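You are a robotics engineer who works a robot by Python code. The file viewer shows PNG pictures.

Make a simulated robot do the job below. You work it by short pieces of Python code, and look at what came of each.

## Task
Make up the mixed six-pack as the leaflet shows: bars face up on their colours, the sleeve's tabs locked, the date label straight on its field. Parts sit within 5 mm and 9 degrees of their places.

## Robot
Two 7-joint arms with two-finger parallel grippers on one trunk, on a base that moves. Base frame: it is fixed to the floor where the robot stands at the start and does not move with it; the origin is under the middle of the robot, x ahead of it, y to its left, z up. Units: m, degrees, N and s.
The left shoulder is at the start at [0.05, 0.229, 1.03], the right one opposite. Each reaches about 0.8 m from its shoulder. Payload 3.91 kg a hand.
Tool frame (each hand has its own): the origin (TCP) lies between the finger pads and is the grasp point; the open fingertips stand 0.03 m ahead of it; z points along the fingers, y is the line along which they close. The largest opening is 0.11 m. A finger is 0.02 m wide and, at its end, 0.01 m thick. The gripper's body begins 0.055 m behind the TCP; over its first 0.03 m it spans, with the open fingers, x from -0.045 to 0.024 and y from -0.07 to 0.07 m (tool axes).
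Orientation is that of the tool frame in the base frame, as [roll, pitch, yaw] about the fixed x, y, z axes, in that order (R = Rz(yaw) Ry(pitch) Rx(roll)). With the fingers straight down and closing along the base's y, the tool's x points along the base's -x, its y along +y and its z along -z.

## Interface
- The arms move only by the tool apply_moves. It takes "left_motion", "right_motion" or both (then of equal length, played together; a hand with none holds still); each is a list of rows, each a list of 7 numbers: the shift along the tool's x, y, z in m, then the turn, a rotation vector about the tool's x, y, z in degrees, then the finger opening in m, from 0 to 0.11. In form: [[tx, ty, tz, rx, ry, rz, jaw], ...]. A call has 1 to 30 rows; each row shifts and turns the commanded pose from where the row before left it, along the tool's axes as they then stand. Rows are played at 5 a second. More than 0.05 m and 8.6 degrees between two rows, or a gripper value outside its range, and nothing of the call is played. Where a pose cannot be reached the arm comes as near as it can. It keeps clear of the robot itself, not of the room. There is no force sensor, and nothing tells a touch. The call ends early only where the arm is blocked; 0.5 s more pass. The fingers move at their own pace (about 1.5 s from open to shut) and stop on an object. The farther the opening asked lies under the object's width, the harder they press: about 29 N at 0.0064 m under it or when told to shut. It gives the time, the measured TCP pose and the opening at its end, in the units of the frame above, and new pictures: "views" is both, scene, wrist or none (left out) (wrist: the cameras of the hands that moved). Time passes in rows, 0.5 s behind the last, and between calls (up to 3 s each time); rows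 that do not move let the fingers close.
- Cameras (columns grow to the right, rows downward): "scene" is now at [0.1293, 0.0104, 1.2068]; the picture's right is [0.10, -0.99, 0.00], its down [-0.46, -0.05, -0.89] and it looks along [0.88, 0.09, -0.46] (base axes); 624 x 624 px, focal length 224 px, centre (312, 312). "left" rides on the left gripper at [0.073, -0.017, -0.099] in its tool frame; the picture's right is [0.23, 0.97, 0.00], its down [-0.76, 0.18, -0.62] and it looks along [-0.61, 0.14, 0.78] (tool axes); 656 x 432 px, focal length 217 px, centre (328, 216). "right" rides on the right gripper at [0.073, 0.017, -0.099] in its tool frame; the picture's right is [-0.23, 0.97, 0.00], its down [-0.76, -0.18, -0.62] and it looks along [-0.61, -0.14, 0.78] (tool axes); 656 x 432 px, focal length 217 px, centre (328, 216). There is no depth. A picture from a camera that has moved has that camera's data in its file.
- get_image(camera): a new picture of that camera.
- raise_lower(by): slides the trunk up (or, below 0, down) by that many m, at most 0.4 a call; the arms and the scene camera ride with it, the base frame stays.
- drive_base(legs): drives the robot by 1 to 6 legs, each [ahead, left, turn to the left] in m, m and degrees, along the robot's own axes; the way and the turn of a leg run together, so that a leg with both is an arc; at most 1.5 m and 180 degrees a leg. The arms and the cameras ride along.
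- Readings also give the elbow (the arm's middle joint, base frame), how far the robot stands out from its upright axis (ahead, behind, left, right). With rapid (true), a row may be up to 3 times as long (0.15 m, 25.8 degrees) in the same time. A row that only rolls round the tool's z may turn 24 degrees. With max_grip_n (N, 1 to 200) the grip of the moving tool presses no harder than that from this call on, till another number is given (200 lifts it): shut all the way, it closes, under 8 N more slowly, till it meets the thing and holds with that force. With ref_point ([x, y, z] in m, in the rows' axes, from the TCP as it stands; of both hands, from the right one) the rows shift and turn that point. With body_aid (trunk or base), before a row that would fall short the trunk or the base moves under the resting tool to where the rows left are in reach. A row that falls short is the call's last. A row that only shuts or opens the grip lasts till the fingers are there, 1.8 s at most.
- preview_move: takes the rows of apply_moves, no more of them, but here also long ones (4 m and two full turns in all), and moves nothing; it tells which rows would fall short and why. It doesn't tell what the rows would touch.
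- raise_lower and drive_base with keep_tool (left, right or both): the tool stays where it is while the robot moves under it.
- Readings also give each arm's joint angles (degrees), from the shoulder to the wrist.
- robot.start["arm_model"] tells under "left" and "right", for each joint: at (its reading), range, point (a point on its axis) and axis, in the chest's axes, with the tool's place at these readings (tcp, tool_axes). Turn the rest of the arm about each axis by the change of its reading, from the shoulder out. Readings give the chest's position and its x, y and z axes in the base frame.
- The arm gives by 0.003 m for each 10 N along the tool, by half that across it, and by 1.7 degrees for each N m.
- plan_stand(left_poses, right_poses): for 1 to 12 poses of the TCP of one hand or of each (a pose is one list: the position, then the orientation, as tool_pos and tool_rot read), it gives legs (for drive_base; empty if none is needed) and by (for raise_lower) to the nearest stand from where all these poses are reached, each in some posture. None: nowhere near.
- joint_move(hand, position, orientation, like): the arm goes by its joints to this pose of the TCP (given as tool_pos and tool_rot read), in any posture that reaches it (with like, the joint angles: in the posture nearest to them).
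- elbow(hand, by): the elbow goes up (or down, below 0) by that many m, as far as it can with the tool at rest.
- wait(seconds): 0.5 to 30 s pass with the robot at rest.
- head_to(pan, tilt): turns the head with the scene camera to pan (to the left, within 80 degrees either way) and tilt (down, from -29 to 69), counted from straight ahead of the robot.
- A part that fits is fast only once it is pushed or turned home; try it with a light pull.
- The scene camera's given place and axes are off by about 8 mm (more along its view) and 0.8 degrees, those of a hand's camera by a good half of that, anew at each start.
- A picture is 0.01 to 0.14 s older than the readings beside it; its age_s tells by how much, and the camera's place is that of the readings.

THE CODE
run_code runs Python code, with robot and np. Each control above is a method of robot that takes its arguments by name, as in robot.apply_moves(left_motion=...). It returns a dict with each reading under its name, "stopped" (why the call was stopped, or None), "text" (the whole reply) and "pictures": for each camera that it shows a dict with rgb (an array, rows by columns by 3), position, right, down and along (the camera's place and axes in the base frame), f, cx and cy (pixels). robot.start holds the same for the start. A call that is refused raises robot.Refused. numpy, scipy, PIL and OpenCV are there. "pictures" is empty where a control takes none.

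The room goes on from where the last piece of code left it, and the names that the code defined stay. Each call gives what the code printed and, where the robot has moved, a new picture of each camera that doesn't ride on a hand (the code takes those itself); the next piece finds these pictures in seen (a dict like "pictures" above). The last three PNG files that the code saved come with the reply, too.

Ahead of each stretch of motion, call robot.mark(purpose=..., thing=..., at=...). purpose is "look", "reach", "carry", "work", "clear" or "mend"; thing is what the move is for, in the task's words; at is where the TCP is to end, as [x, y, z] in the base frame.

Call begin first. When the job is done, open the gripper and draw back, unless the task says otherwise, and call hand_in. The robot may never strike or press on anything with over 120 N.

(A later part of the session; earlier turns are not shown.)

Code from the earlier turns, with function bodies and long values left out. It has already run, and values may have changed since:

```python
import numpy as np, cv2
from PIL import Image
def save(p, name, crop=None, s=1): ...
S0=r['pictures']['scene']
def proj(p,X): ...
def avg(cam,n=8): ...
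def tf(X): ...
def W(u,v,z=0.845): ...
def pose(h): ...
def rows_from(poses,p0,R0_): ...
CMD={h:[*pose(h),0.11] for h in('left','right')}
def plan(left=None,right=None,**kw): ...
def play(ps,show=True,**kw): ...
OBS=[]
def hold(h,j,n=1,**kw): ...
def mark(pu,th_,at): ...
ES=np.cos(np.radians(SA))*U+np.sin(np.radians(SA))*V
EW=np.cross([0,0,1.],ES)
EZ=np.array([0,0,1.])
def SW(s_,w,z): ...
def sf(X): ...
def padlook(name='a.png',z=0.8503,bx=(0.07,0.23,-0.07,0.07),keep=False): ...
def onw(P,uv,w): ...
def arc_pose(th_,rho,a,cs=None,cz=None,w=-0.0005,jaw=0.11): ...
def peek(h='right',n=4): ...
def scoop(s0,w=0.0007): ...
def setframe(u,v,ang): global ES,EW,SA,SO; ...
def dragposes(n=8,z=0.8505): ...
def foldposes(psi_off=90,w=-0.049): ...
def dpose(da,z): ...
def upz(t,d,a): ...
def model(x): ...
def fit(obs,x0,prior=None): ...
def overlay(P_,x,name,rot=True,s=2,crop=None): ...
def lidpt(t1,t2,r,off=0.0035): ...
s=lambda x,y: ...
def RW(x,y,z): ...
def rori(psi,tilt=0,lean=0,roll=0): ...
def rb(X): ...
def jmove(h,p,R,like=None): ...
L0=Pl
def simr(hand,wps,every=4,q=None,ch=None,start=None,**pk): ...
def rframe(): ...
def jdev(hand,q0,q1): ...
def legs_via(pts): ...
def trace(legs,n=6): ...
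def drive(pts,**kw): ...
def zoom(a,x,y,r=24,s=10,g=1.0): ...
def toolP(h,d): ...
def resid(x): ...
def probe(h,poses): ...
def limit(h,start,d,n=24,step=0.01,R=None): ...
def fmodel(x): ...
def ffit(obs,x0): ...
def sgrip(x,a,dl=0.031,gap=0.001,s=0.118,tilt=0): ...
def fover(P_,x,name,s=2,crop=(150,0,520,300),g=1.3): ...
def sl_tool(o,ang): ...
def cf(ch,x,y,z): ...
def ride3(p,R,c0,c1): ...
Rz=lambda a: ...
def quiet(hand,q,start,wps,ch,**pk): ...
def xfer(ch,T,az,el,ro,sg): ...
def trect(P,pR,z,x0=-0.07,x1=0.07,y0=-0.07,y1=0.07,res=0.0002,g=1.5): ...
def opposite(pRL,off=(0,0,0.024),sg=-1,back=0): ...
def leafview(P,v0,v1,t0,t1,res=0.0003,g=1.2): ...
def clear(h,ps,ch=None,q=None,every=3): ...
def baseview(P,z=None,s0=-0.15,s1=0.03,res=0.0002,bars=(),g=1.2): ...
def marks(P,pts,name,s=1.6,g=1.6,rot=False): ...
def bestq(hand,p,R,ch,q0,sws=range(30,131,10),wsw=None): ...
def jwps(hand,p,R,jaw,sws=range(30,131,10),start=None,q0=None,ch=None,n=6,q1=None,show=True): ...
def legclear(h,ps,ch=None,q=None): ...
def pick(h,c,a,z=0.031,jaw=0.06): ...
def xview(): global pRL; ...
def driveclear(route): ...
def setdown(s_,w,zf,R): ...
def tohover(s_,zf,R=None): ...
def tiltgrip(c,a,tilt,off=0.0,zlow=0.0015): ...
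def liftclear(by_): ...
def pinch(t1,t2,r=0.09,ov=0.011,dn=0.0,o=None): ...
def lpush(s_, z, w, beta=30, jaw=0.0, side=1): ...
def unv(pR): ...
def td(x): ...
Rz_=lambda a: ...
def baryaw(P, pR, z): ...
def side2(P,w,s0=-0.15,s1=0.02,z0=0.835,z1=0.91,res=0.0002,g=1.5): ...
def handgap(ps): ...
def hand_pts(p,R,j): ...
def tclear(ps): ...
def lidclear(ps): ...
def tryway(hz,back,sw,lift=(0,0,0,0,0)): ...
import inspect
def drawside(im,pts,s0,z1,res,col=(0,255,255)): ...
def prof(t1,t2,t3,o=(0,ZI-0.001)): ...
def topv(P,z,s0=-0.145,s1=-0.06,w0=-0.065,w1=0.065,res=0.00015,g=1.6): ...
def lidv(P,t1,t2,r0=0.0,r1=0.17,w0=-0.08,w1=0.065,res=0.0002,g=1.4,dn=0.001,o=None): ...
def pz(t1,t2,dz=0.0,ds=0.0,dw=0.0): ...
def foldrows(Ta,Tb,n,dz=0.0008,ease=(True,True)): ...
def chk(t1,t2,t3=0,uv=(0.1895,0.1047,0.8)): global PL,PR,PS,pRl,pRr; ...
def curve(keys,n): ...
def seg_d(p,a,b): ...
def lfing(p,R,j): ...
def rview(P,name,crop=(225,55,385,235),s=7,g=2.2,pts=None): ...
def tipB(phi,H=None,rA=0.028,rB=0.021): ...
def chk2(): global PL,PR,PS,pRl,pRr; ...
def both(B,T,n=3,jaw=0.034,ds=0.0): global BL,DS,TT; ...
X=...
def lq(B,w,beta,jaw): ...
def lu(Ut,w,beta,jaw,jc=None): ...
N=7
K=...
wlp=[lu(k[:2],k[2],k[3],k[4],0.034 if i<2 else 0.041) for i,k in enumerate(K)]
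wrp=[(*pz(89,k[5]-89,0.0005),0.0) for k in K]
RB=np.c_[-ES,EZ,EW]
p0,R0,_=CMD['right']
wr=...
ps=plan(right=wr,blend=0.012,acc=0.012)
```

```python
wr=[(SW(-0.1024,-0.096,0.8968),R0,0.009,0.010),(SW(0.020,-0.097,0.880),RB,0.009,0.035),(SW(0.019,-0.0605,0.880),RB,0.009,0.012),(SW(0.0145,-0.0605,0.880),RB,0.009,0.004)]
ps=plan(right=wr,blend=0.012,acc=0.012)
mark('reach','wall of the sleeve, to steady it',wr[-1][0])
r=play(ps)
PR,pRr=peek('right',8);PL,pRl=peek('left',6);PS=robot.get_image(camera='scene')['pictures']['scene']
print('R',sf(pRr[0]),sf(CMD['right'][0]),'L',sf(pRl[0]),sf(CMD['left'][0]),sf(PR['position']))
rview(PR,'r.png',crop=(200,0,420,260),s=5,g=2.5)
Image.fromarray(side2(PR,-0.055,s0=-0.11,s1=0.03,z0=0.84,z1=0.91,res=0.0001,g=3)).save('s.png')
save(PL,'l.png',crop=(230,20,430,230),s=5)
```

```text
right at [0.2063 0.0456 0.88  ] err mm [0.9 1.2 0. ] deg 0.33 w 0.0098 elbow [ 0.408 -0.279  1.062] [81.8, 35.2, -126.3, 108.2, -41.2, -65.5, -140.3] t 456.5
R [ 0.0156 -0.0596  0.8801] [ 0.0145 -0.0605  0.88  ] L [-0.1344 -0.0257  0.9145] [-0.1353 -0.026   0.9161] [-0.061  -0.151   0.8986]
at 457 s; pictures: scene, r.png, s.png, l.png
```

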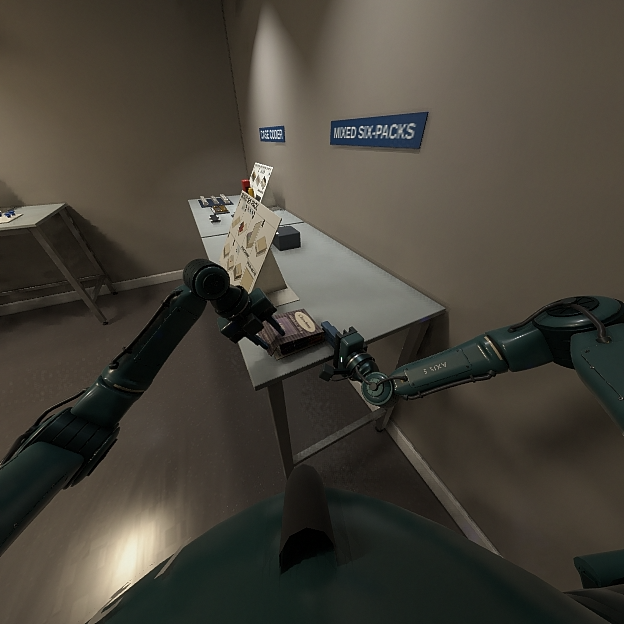

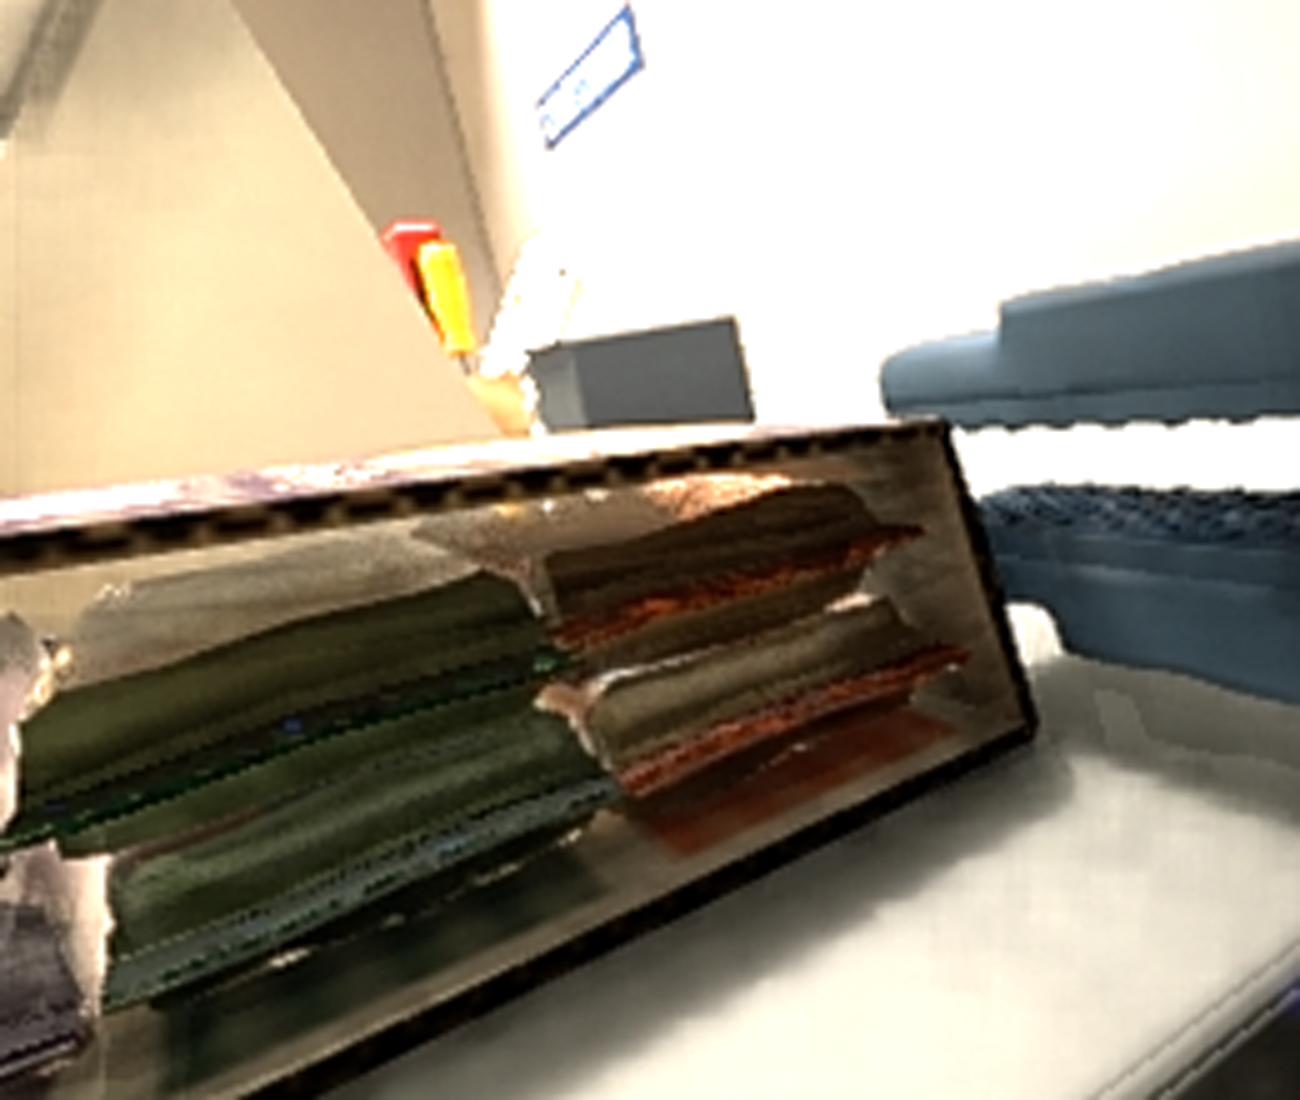

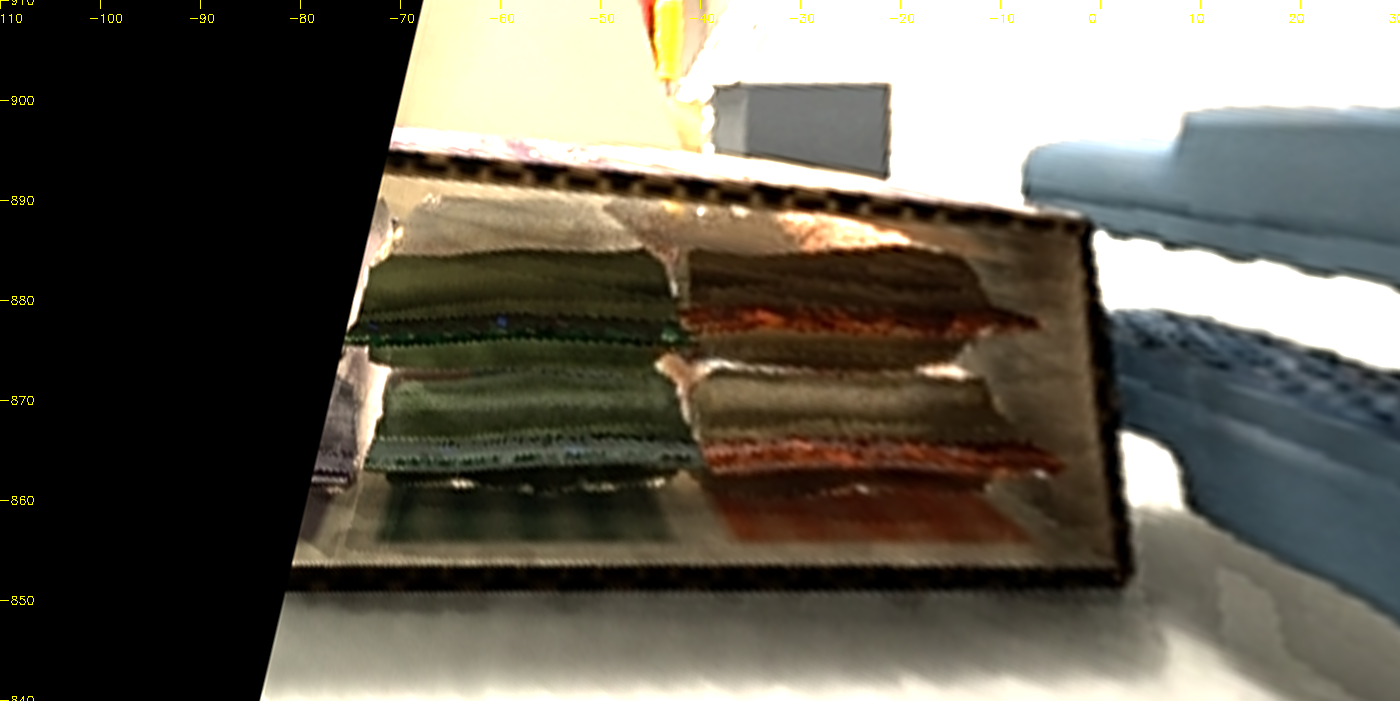

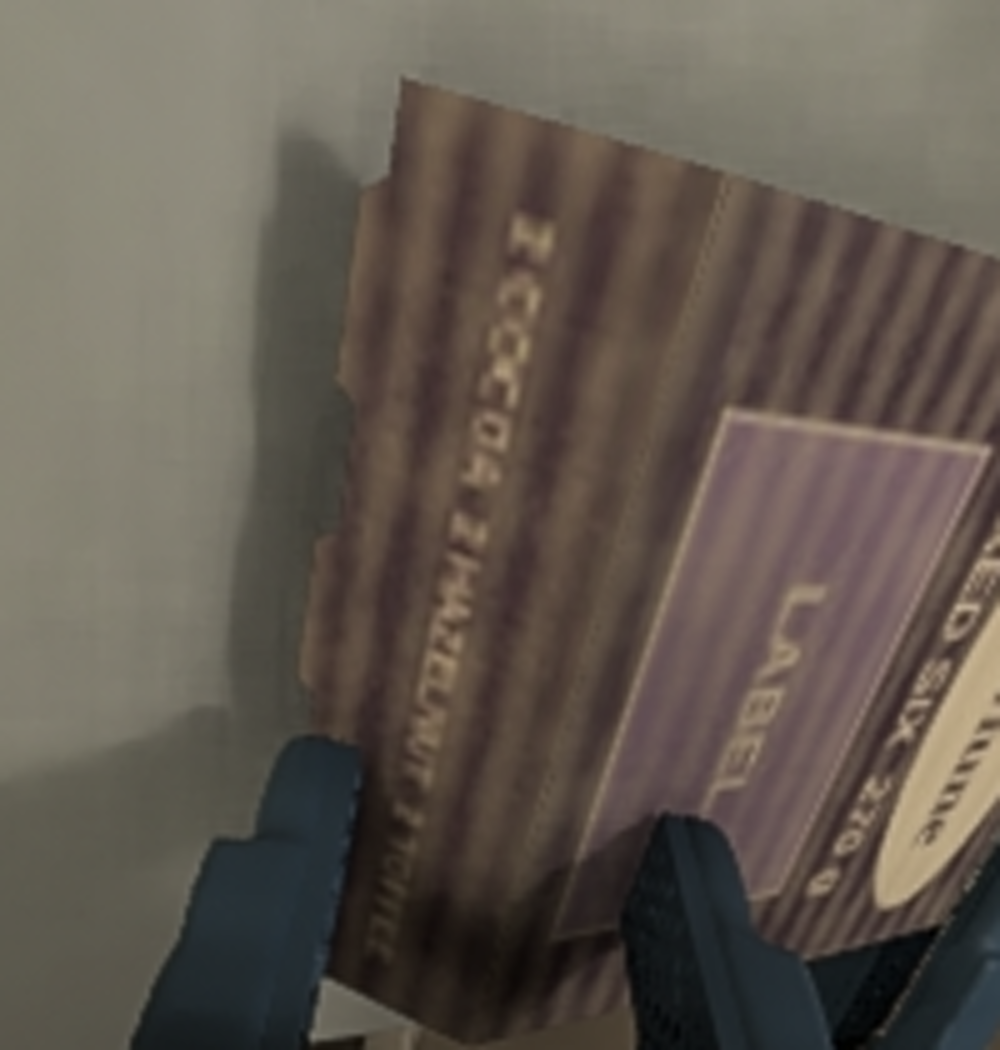

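```python
N=7
K=curve([[0,-0.1395,0.8803,62],[1,-0.1382,0.8793,61.5],[3,-0.1300,0.8738,58],[5,-0.1215,0.8693,55],[7,-0.1185,0.8678,54]],N)
wlp=[lq(k[:2],-0.026,k[2],0.041) for k in K]
wrp=[(SW(0.0145-0.002*min(1,(i+1)/2),-0.0605,0.880),RB,0.009) for i in range(N)]
ps={'left':wlp,'right':wrp};print(handgap(ps))
mark('work','flap: tabs over their slots',wlp[-1][0])
r=play(ps)
def chk3():
    global PR,PL,PS,pRr,pRl
    PR,pRr=peek('right',8);PL,pRl=peek('left',8);PS=avg('scene',8)
    print('R',sf(pRr[0]),sf(CMD['right'][0]),'L',sf(pRl[0]),sf(CMD['left'][0]),sf(PL['position']))
    Image.fromarray(side2(PR,-0.055,s0=-0.085,s1=0.02,z0=0.84,z1=0.91,res=0.0001,g=3)).save('r.png')
    a=np.clip(np.asarray(PL['rgb'],float)*1.5,0,255).astype(np.uint8)[10:200,260:400];Image.fromarray(cv2.resize(a,None,fx=6,fy=6,interpolation=cv2.INTER_CUBIC)).save('l.png')
    Image.fromarray(side2(PS,-0.055,s0=-0.15,s1=0.03,z0=0.83,z1=0.92,res=0.0002,g=2.2)).save('s.png')
chk3()
```

```text
[0.107, 0.103, 0.099, 0.095, 0.092, 0.091, 0.09]
left at [0.0716 0.0787 0.9022] err mm [ 0.6  1.7 -1.7] deg 0.91 w 0.041 elbow [-0.276 -0.042  0.913] [44.8, 20.4, -35.8, 98.6, 58.7, -88.4, -109.3] t 458.2
right at [0.2053 0.0446 0.879 ] err mm [ 1.9  0.2 -1. ] deg 0.57 w 0.0094 elbow [ 0.408 -0.279  1.062] [81.7, 35.1, -126.3, 108.2, -41.2, -65.8, -140.5] t 458.2
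R [ 0.014  -0.0602  0.8795] [ 0.0125 -0.0605  0.88  ] L [-0.1192 -0.025   0.8995] [-0.1194 -0.026   0.9039] [-0.1932  0.0509  0.9722]
at 458 s; pictures: scene, r.png, l.png, s.png
```

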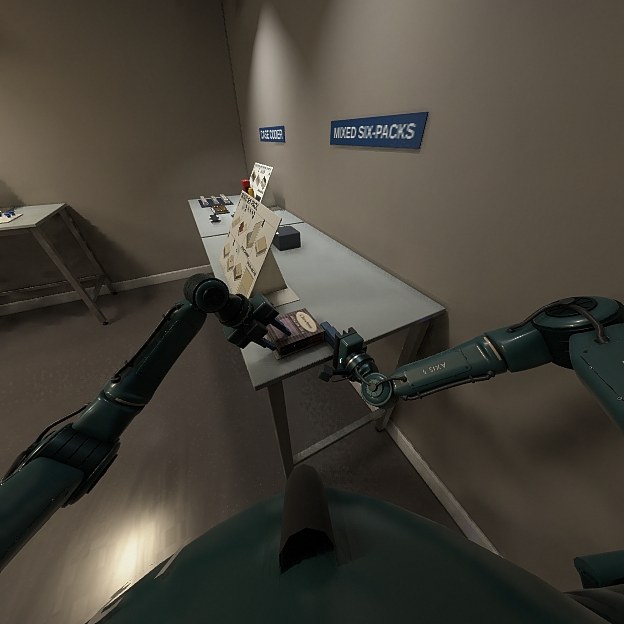

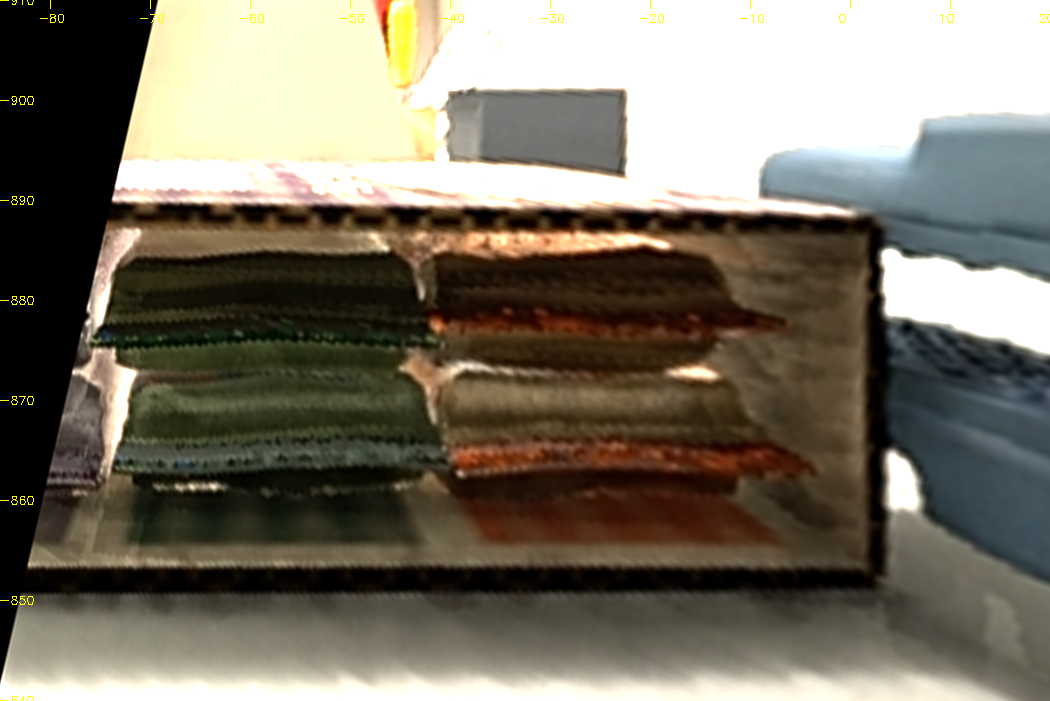

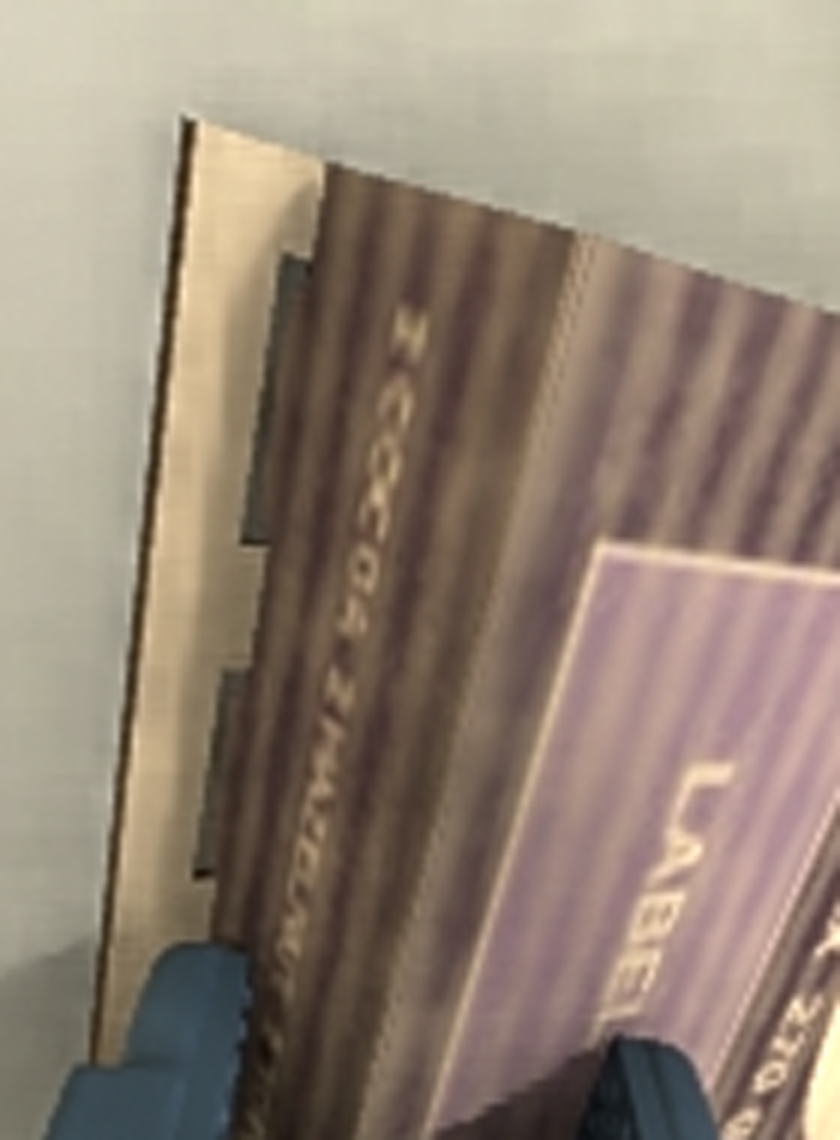

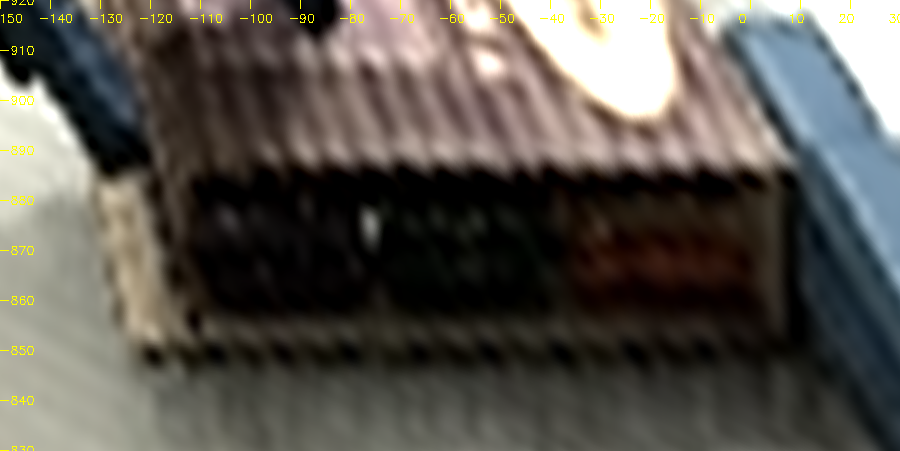

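```python
PL,pRl=peek('left',16)
a=np.clip(np.asarray(PL['rgb'],float)*2.6,0,255).astype(np.uint8)[25:175,275:335]
im=cv2.resize(a,None,fx=8,fy=8,interpolation=cv2.INTER_CUBIC)
t=topv(PL,0.851,s0=-0.138,s1=-0.105,w0=-0.02,w1=0.06,res=0.00007,g=2.6)
H=max(im.shape[0],t.shape[0]);pad=lambda x:np.pad(x,((0,H-x.shape[0]),(0,0),(0,0)))
Image.fromarray(np.hstack([pad(im),pad(t)])).save('l.png')
print(sf(pRl[0]),sf(pose('left')[0]))
```

```text
[-0.1192 -0.025   0.8995] [-0.1187 -0.0243  0.9022]
at 458 s; pictures: l.png
```

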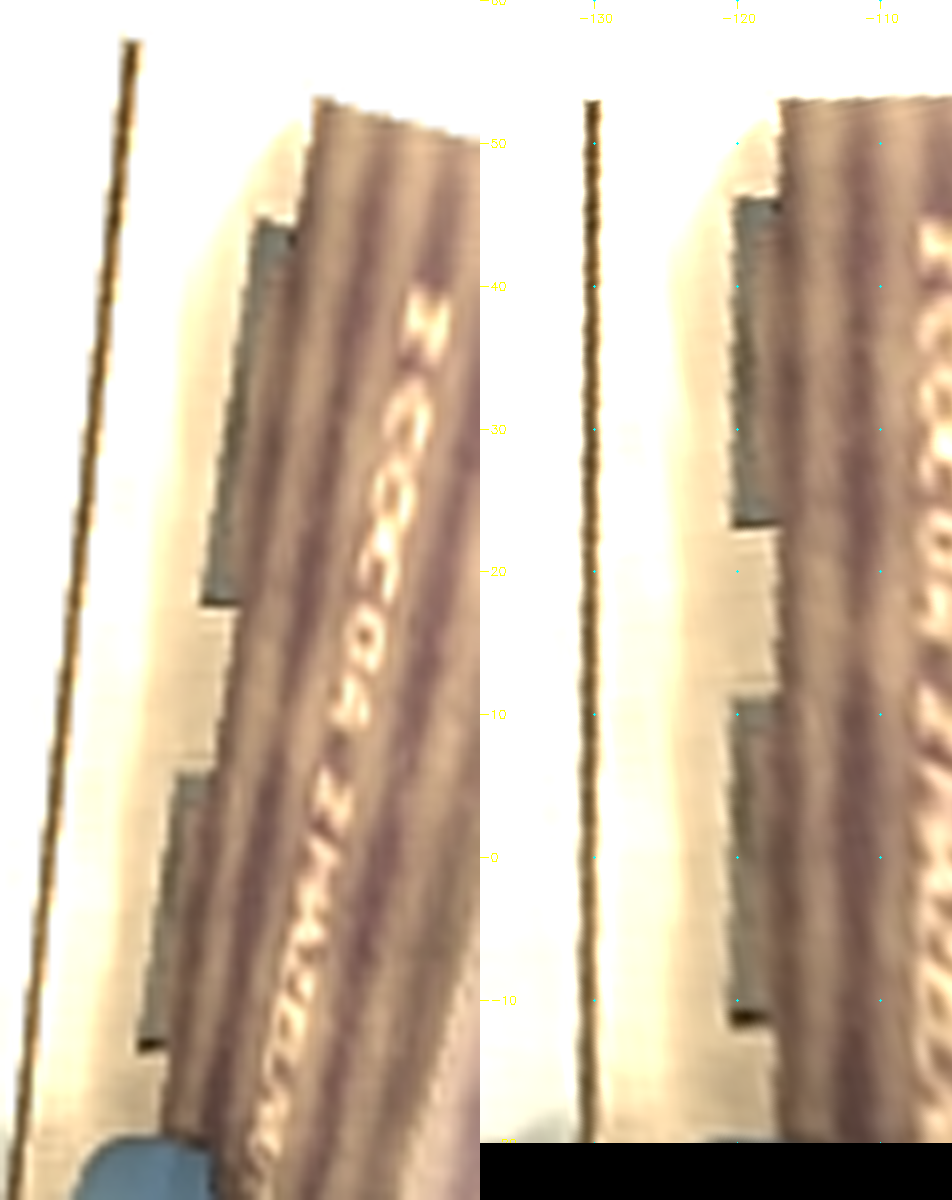

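```python
K=curve([[0,-0.1185,0.8678],[2,-0.1188,0.8645],[4,-0.1190,0.8608]],4)
wlp=[lq(k,-0.026,54,0.041) for k in K]
mark('work','tabs: press home',wlp[-1][0])
r=play({'left':wlp})
chk3()
Image.fromarray(np.hstack([t,topv(PL,0.851,s0=-0.138,s1=-0.105,w0=-0.02,w1=0.06,res=0.00007,g=2.2)])).save('l.png')
```

```text
left at [0.0706 0.0783 0.9011] err mm [0.1 1.3 4.2] deg 0.22 w 0.0411 elbow [-0.277 -0.042  0.912] [44.1, 20.7, -35.7, 98.7, 58.7, -87.3, -109.9] t 459.2
R [ 0.0139 -0.0603  0.8796] [ 0.0125 -0.0605  0.88  ] L [-0.121  -0.0238  0.8995] [-0.1199 -0.026   0.8969] [-0.1957  0.0519  0.9717]
at 459 s; pictures: scene, r.png, s.png, l.png
```

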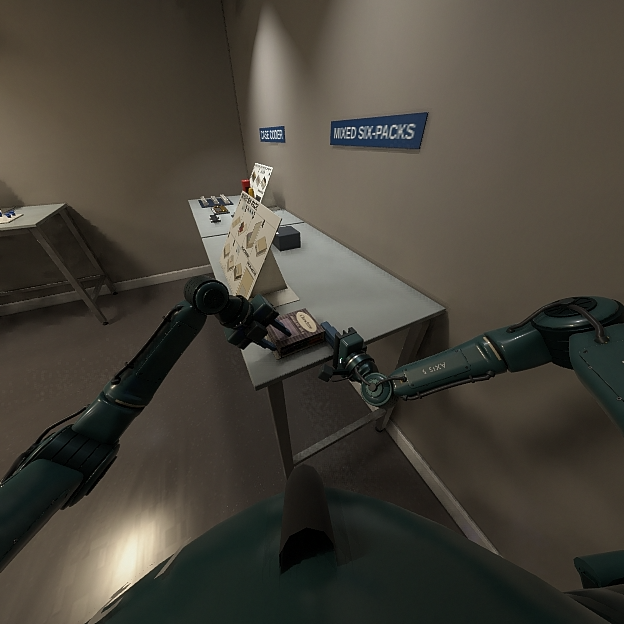

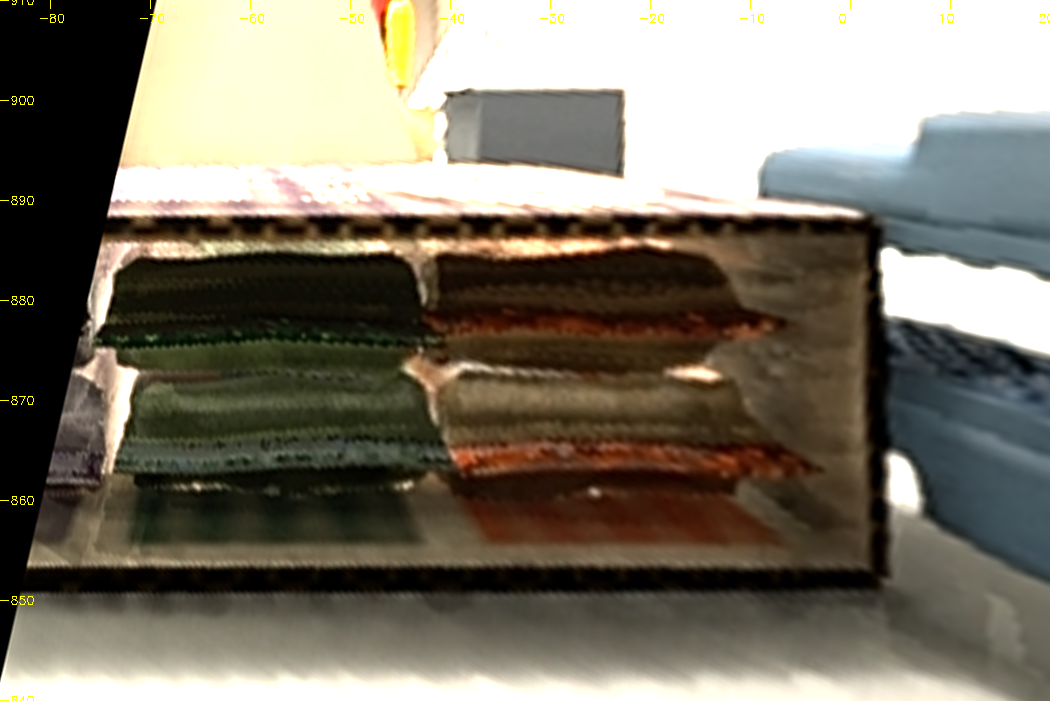

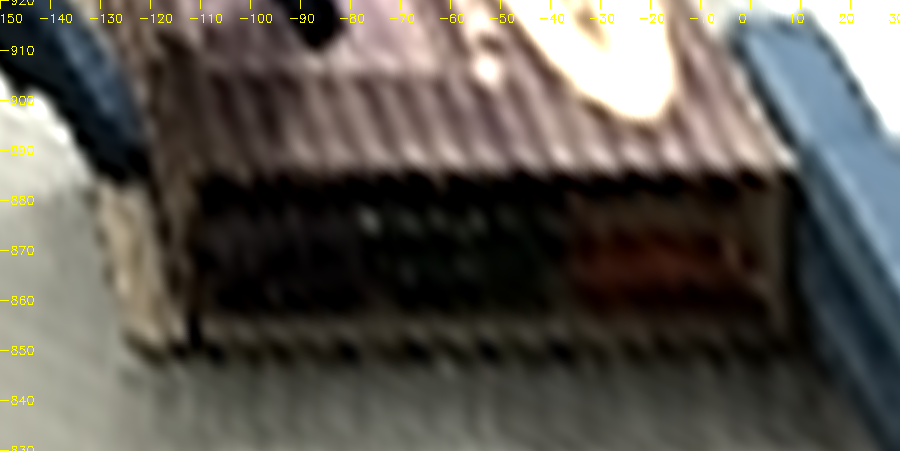

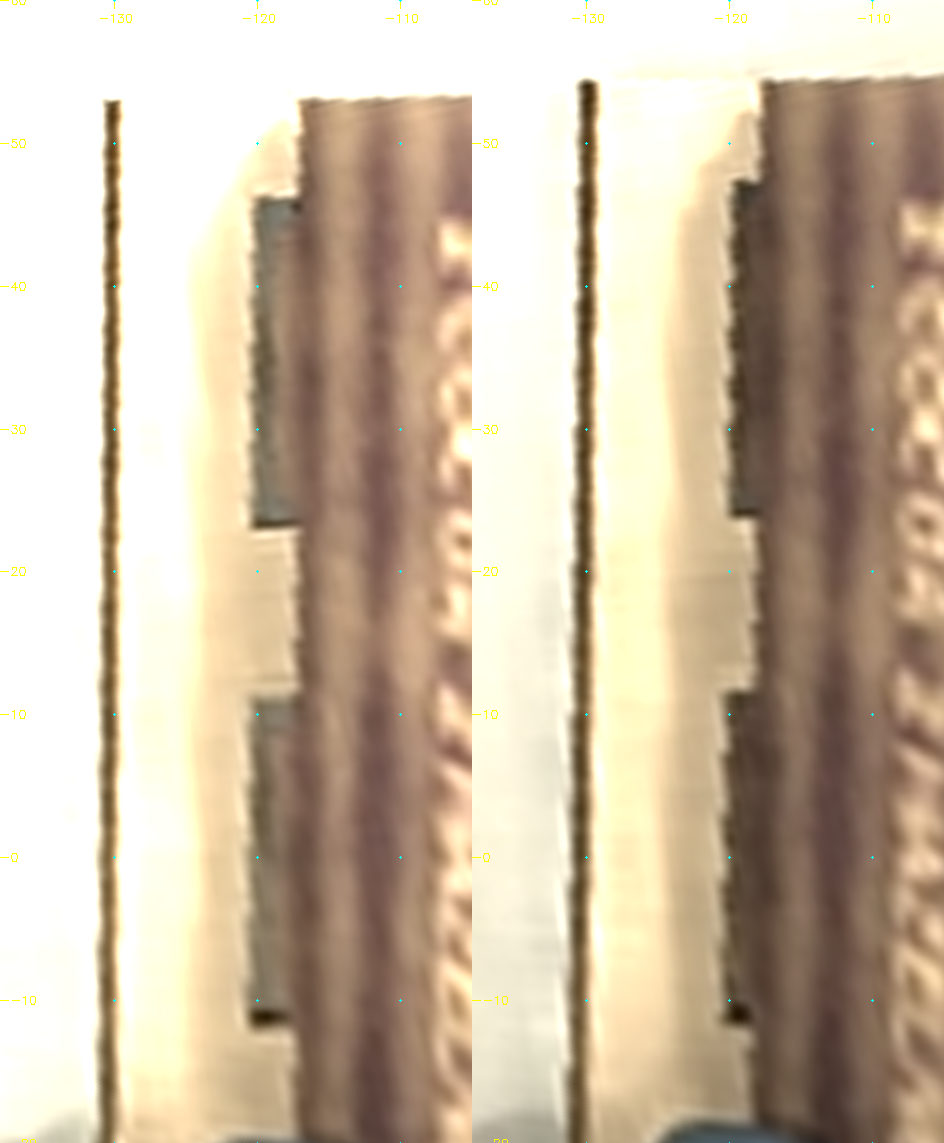

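```python
K=curve([[0,-0.1190,0.8608],[2,-0.1180,0.8670],[4,-0.1175,0.8725]],4)
wlp=[lq(k,-0.026,54,0.041) for k in K]
mark('work','tabs: light pull to try the lock',wlp[-1][0])
r=play({'left':wlp})
t2=topv(PL,0.851,s0=-0.138,s1=-0.105,w0=-0.02,w1=0.06,res=0.00007,g=2.2)
chk3()
Image.fromarray(np.hstack([t2,topv(PL,0.855,s0=-0.138,s1=-0.105,w0=-0.02,w1=0.06,res=0.00007,g=2.2)])).save('l.png')
```

```text
left at [0.0723 0.078  0.9079] err mm [ 0.3  0.9 -0.7] deg 0.57 w 0.041 elbow [-0.273 -0.042  0.914] [45.2, 20.3, -35.8, 98.7, 58.9, -88.5, -108.9] t 460.5
R [ 0.0144 -0.0607  0.8793] [ 0.0125 -0.0605  0.88  ] L [-0.1181 -0.0245  0.9054] [-0.1184 -0.026   0.9086] [-0.1925  0.0511  0.978 ]
at 460 s; pictures: scene, r.png, s.png, l.png
```

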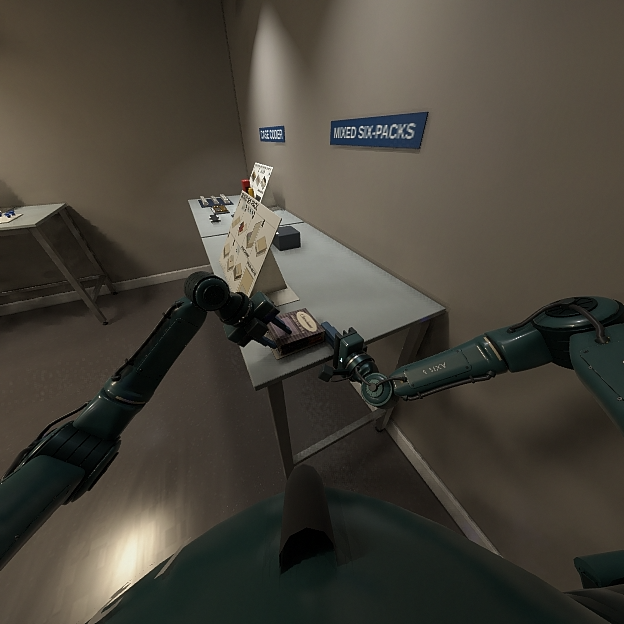

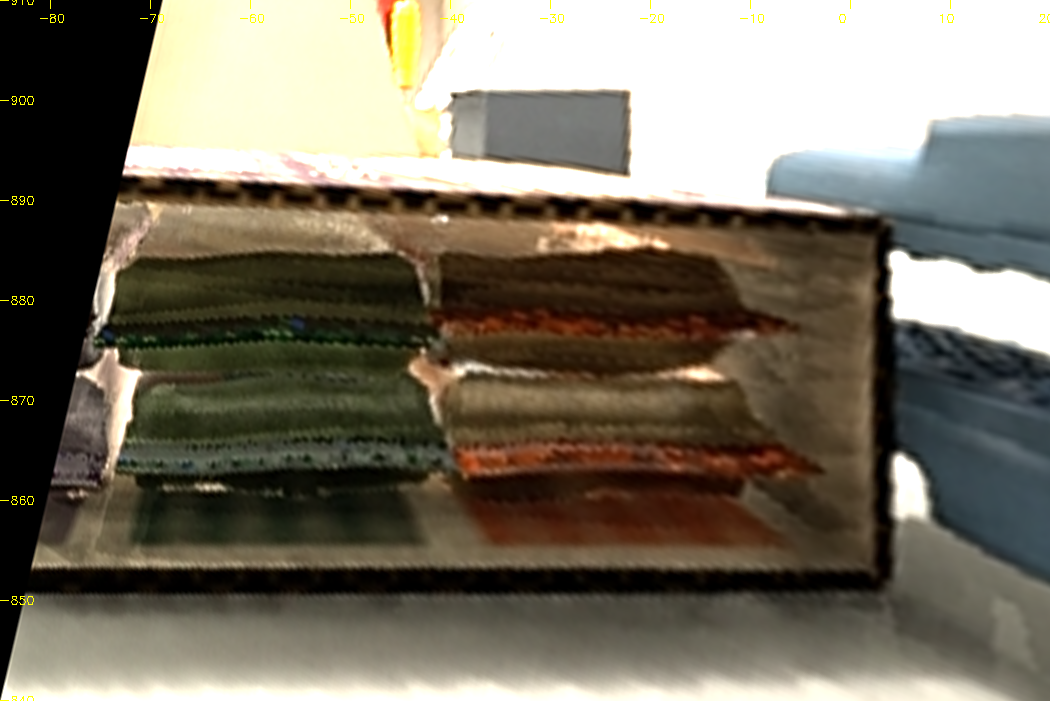

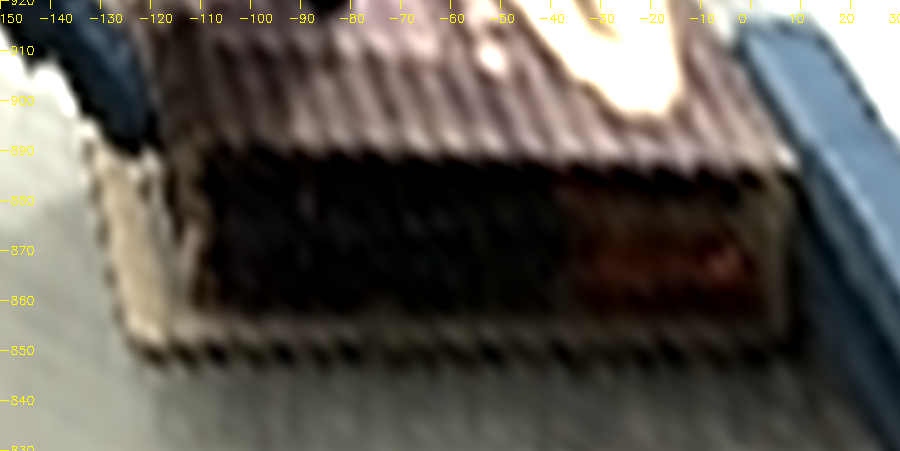

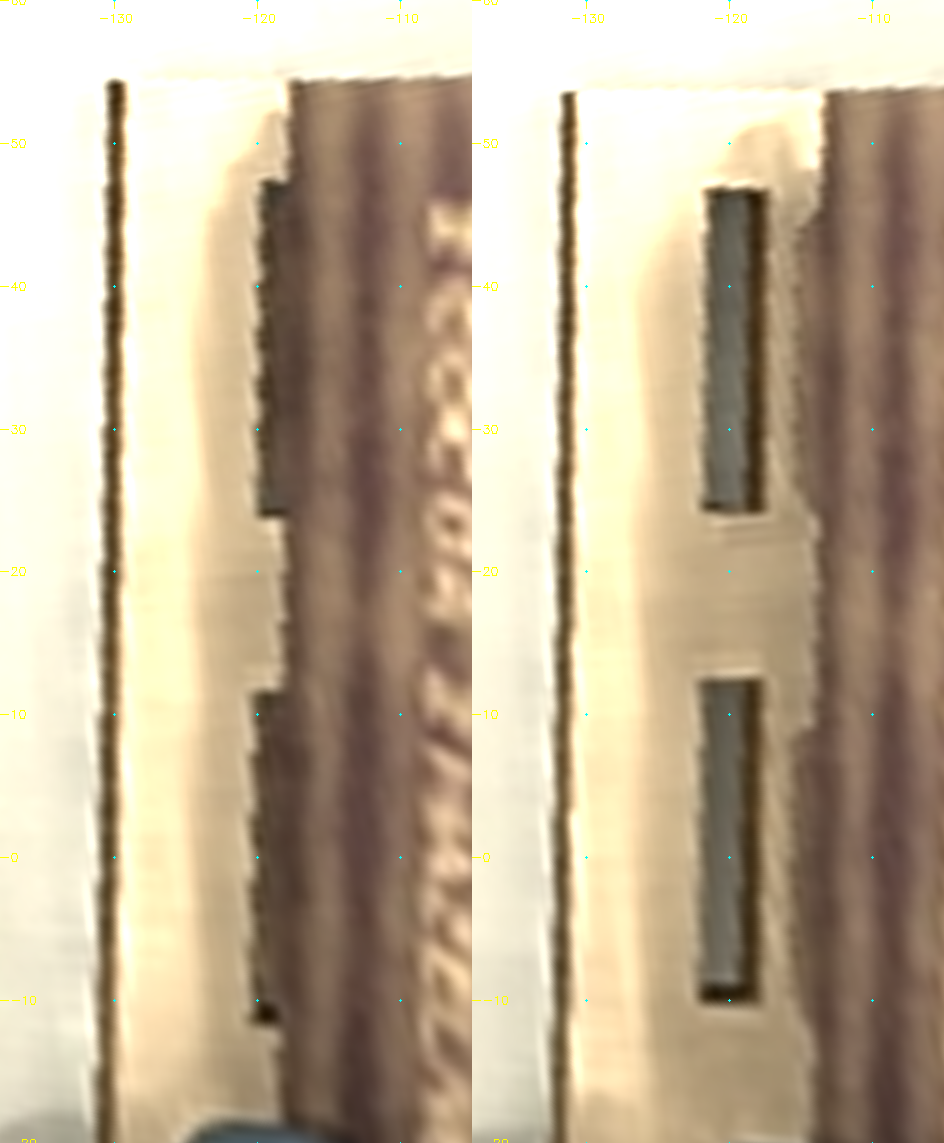

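```python
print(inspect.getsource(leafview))
c=[]
def scan(k,v,d=0):
    if isinstance(v,dict):
        if 'rgb' in v and 'position' in v: c.append((k,v))
        elif d<2:
            for kk,vv in v.items(): scan(k+'[%r]'%kk,vv,d+1)
    elif isinstance(v,(list,tuple)) and d<2 and len(v)<50:
        for i,vv in enumerate(v): scan(k+'[%d]'%i,vv,d+1)
for k,v in list(globals().items()):
    if k not in('c',): scan(k,v)
X=W(0.11,0.46,0.98)
for k,v in c:
    d=X-np.array(v['position']);z=d@np.array(v['along'])
    if z>0.1:
        uv=proj(v,X)
        if 0<uv[0]<v['rgb'].shape[1] and 0<uv[1]<v['rgb'].shape[0]: print(k,tf(np.array(v['position'])),round(np.linalg.norm(d),2),uv.round(0))
import os;print(sorted(os.listdir('.')))
```

```text
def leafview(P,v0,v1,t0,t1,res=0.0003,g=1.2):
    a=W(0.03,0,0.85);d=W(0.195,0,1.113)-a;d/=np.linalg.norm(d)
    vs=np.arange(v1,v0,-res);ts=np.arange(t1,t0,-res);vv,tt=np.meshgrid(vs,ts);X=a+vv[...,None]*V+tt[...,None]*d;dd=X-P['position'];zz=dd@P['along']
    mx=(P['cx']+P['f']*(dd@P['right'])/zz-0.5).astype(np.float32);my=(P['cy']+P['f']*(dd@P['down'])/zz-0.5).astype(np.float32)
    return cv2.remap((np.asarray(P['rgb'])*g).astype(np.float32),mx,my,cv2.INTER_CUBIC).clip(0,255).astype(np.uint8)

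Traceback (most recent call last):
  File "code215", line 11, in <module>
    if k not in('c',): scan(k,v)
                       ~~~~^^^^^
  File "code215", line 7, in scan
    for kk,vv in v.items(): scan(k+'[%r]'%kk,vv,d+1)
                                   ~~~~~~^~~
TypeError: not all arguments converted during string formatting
at 460 s; pictures: none, as the robot has not moved
```

```python
cands=[]
def scan(k_,v_,d_=0):
    if isinstance(v_,dict):
        if 'rgb' in v_ and 'position' in v_: cands.append((k_,v_))
        elif d_<2:
            for kk,vv in v_.items(): scan(k_+'['+repr(kk)+']',vv,d_+1)
    elif isinstance(v_,(list,tuple)) and d_<2 and len(v_)<50:
        for i_,vv in enumerate(v_): scan(k_+'[%d]'%i_,vv,d_+1)
for k_,v_ in list(globals().items()):
    if k_ not in('c','cands'): scan(k_,v_)
X=W(0.11,0.46,0.98)
for k_,v_ in cands:
    d=X-np.array(v_['position']);z=d@np.array(v_['along'])
    if z>0.1:
        uv=proj(v_,X)
        if 0<uv[0]<v_['rgb'].shape[1] and 0<uv[1]<v_['rgb'].shape[0]: print(k_,tf(np.array(v_['position'])),round(np.linalg.norm(d),2),uv.round(0))
import os;print(sorted(os.listdir('.')))
```

```text
seen['scene'] [-0.02  -0.303  1.271] 0.83 [243. 246.]
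S0 [-0.385  0.223  1.207] 0.59 [188. 305.]
L0 [-0.252  0.014  1.287] 0.65 [186. 285.]
S2 [ 0.135 -0.32   1.368] 0.87 [286. 267.]
R2 [ 0.23 -0.12  1.46] 0.76 [439. 241.]
P [0.059 0.008 1.112] 0.47 [424. 351.]
R3 [ 0.183 -0.03   1.169] 0.53 [608. 281.]
o[0][0] [ 0.009 -0.238  1.274] 0.76 [238. 256.]
o[1][0] [-0.252  0.014  1.287] 0.65 [186. 285.]
OBS[0][1] [0.116 0.066 1.082] 0.41 [468. 368.]
OBS[1][1] [-0.152  0.061  1.171] 0.51 [226. 330.]
OBS[2][1] [ 0.183 -0.03   1.169] 0.53 [608. 281.]
OBS[3][1] [ 0.23 -0.12  1.46] 0.76 [439. 241.]
OBS[4][1] [-0.194  0.123  1.281] 0.54 [625. 159.]
LAST['right'] [ 0.133 -0.055  0.897] 0.52 [374.  15.]
S5 [ 0.006 -0.431  1.259] 0.94 [353. 195.]
VW['R3'] [ 0.183 -0.03   1.169] 0.53 [608. 281.]
VW['R5'] [0.116 0.066 1.082] 0.41 [468. 368.]
VW['R4'] [-0.152  0.061  1.171] 0.51 [226. 330.]
R16 [0.188 0.055 1.14 ] 0.44 [387. 333.]
R17 [0.407 0.068 1.041] 0.5 [418. 279.]
S6 [ 0.009 -0.238  1.274] 0.76 [238. 256.]
R18 [0.062 0.01  1.119] 0.47 [424. 348.]
cL5 [-0.252  0.014  1.287] 0.65 [186. 285.]
cR18 [0.059 0.007 1.112] 0.47 [424. 350.]
Ps [ 0.009 -0.238  1.274] 0.76 [238. 256.]
Pl [-0.252  0.014  1.287] 0.65 [186. 285.]
Pr [0.062 0.01  1.119] 0.47 [424. 348.]
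R0b [0.062 0.01  1.119] 0.47 [424. 348.]
S0b [ 0.009 -0.238  1.274] 0.76 [238. 256.]
LPICS['L0'] [-0.252  0.014  1.287] 0.65 [186. 285.]
Sx [-0.02  -0.303  1.272] 0.83 [243. 246.]
Rq [ 0.405 -0.124  1.01 ] 0.65 [336. 165.]
PS [-0.02  -0.303  1.271] 0.83 [243. 246.]
PR [ 0.13  -0.048  0.898] 0.52 [376.  13.]
['.link', '.mark', '.new', '.shown', 'a.png', 'b.png', 'c.png', 'l.png', 'map.png', 'now.json', 'pics', 'printed.txt', 'r.png', 'r0.png', 's.png', 'z.png', 'z0.png', 'z2.png']
at 460 s; pictures: none, as the robot has not moved
```

```python
Image.fromarray(leafview(S0,0.24,0.69,-0.005,0.32,res=0.0004,g=1.1)).save('a.png')
Image.fromarray(leafview(L0,0.24,0.69,-0.005,0.32,res=0.0004,g=1.1)).save('b.png')
Image.fromarray(leafview(OBS[4][1],0.24,0.69,-0.005,0.32,res=0.0004,g=1.1)).save('c.png')
```

```text
at 460 s; pictures: a.png, b.png, c.png
```

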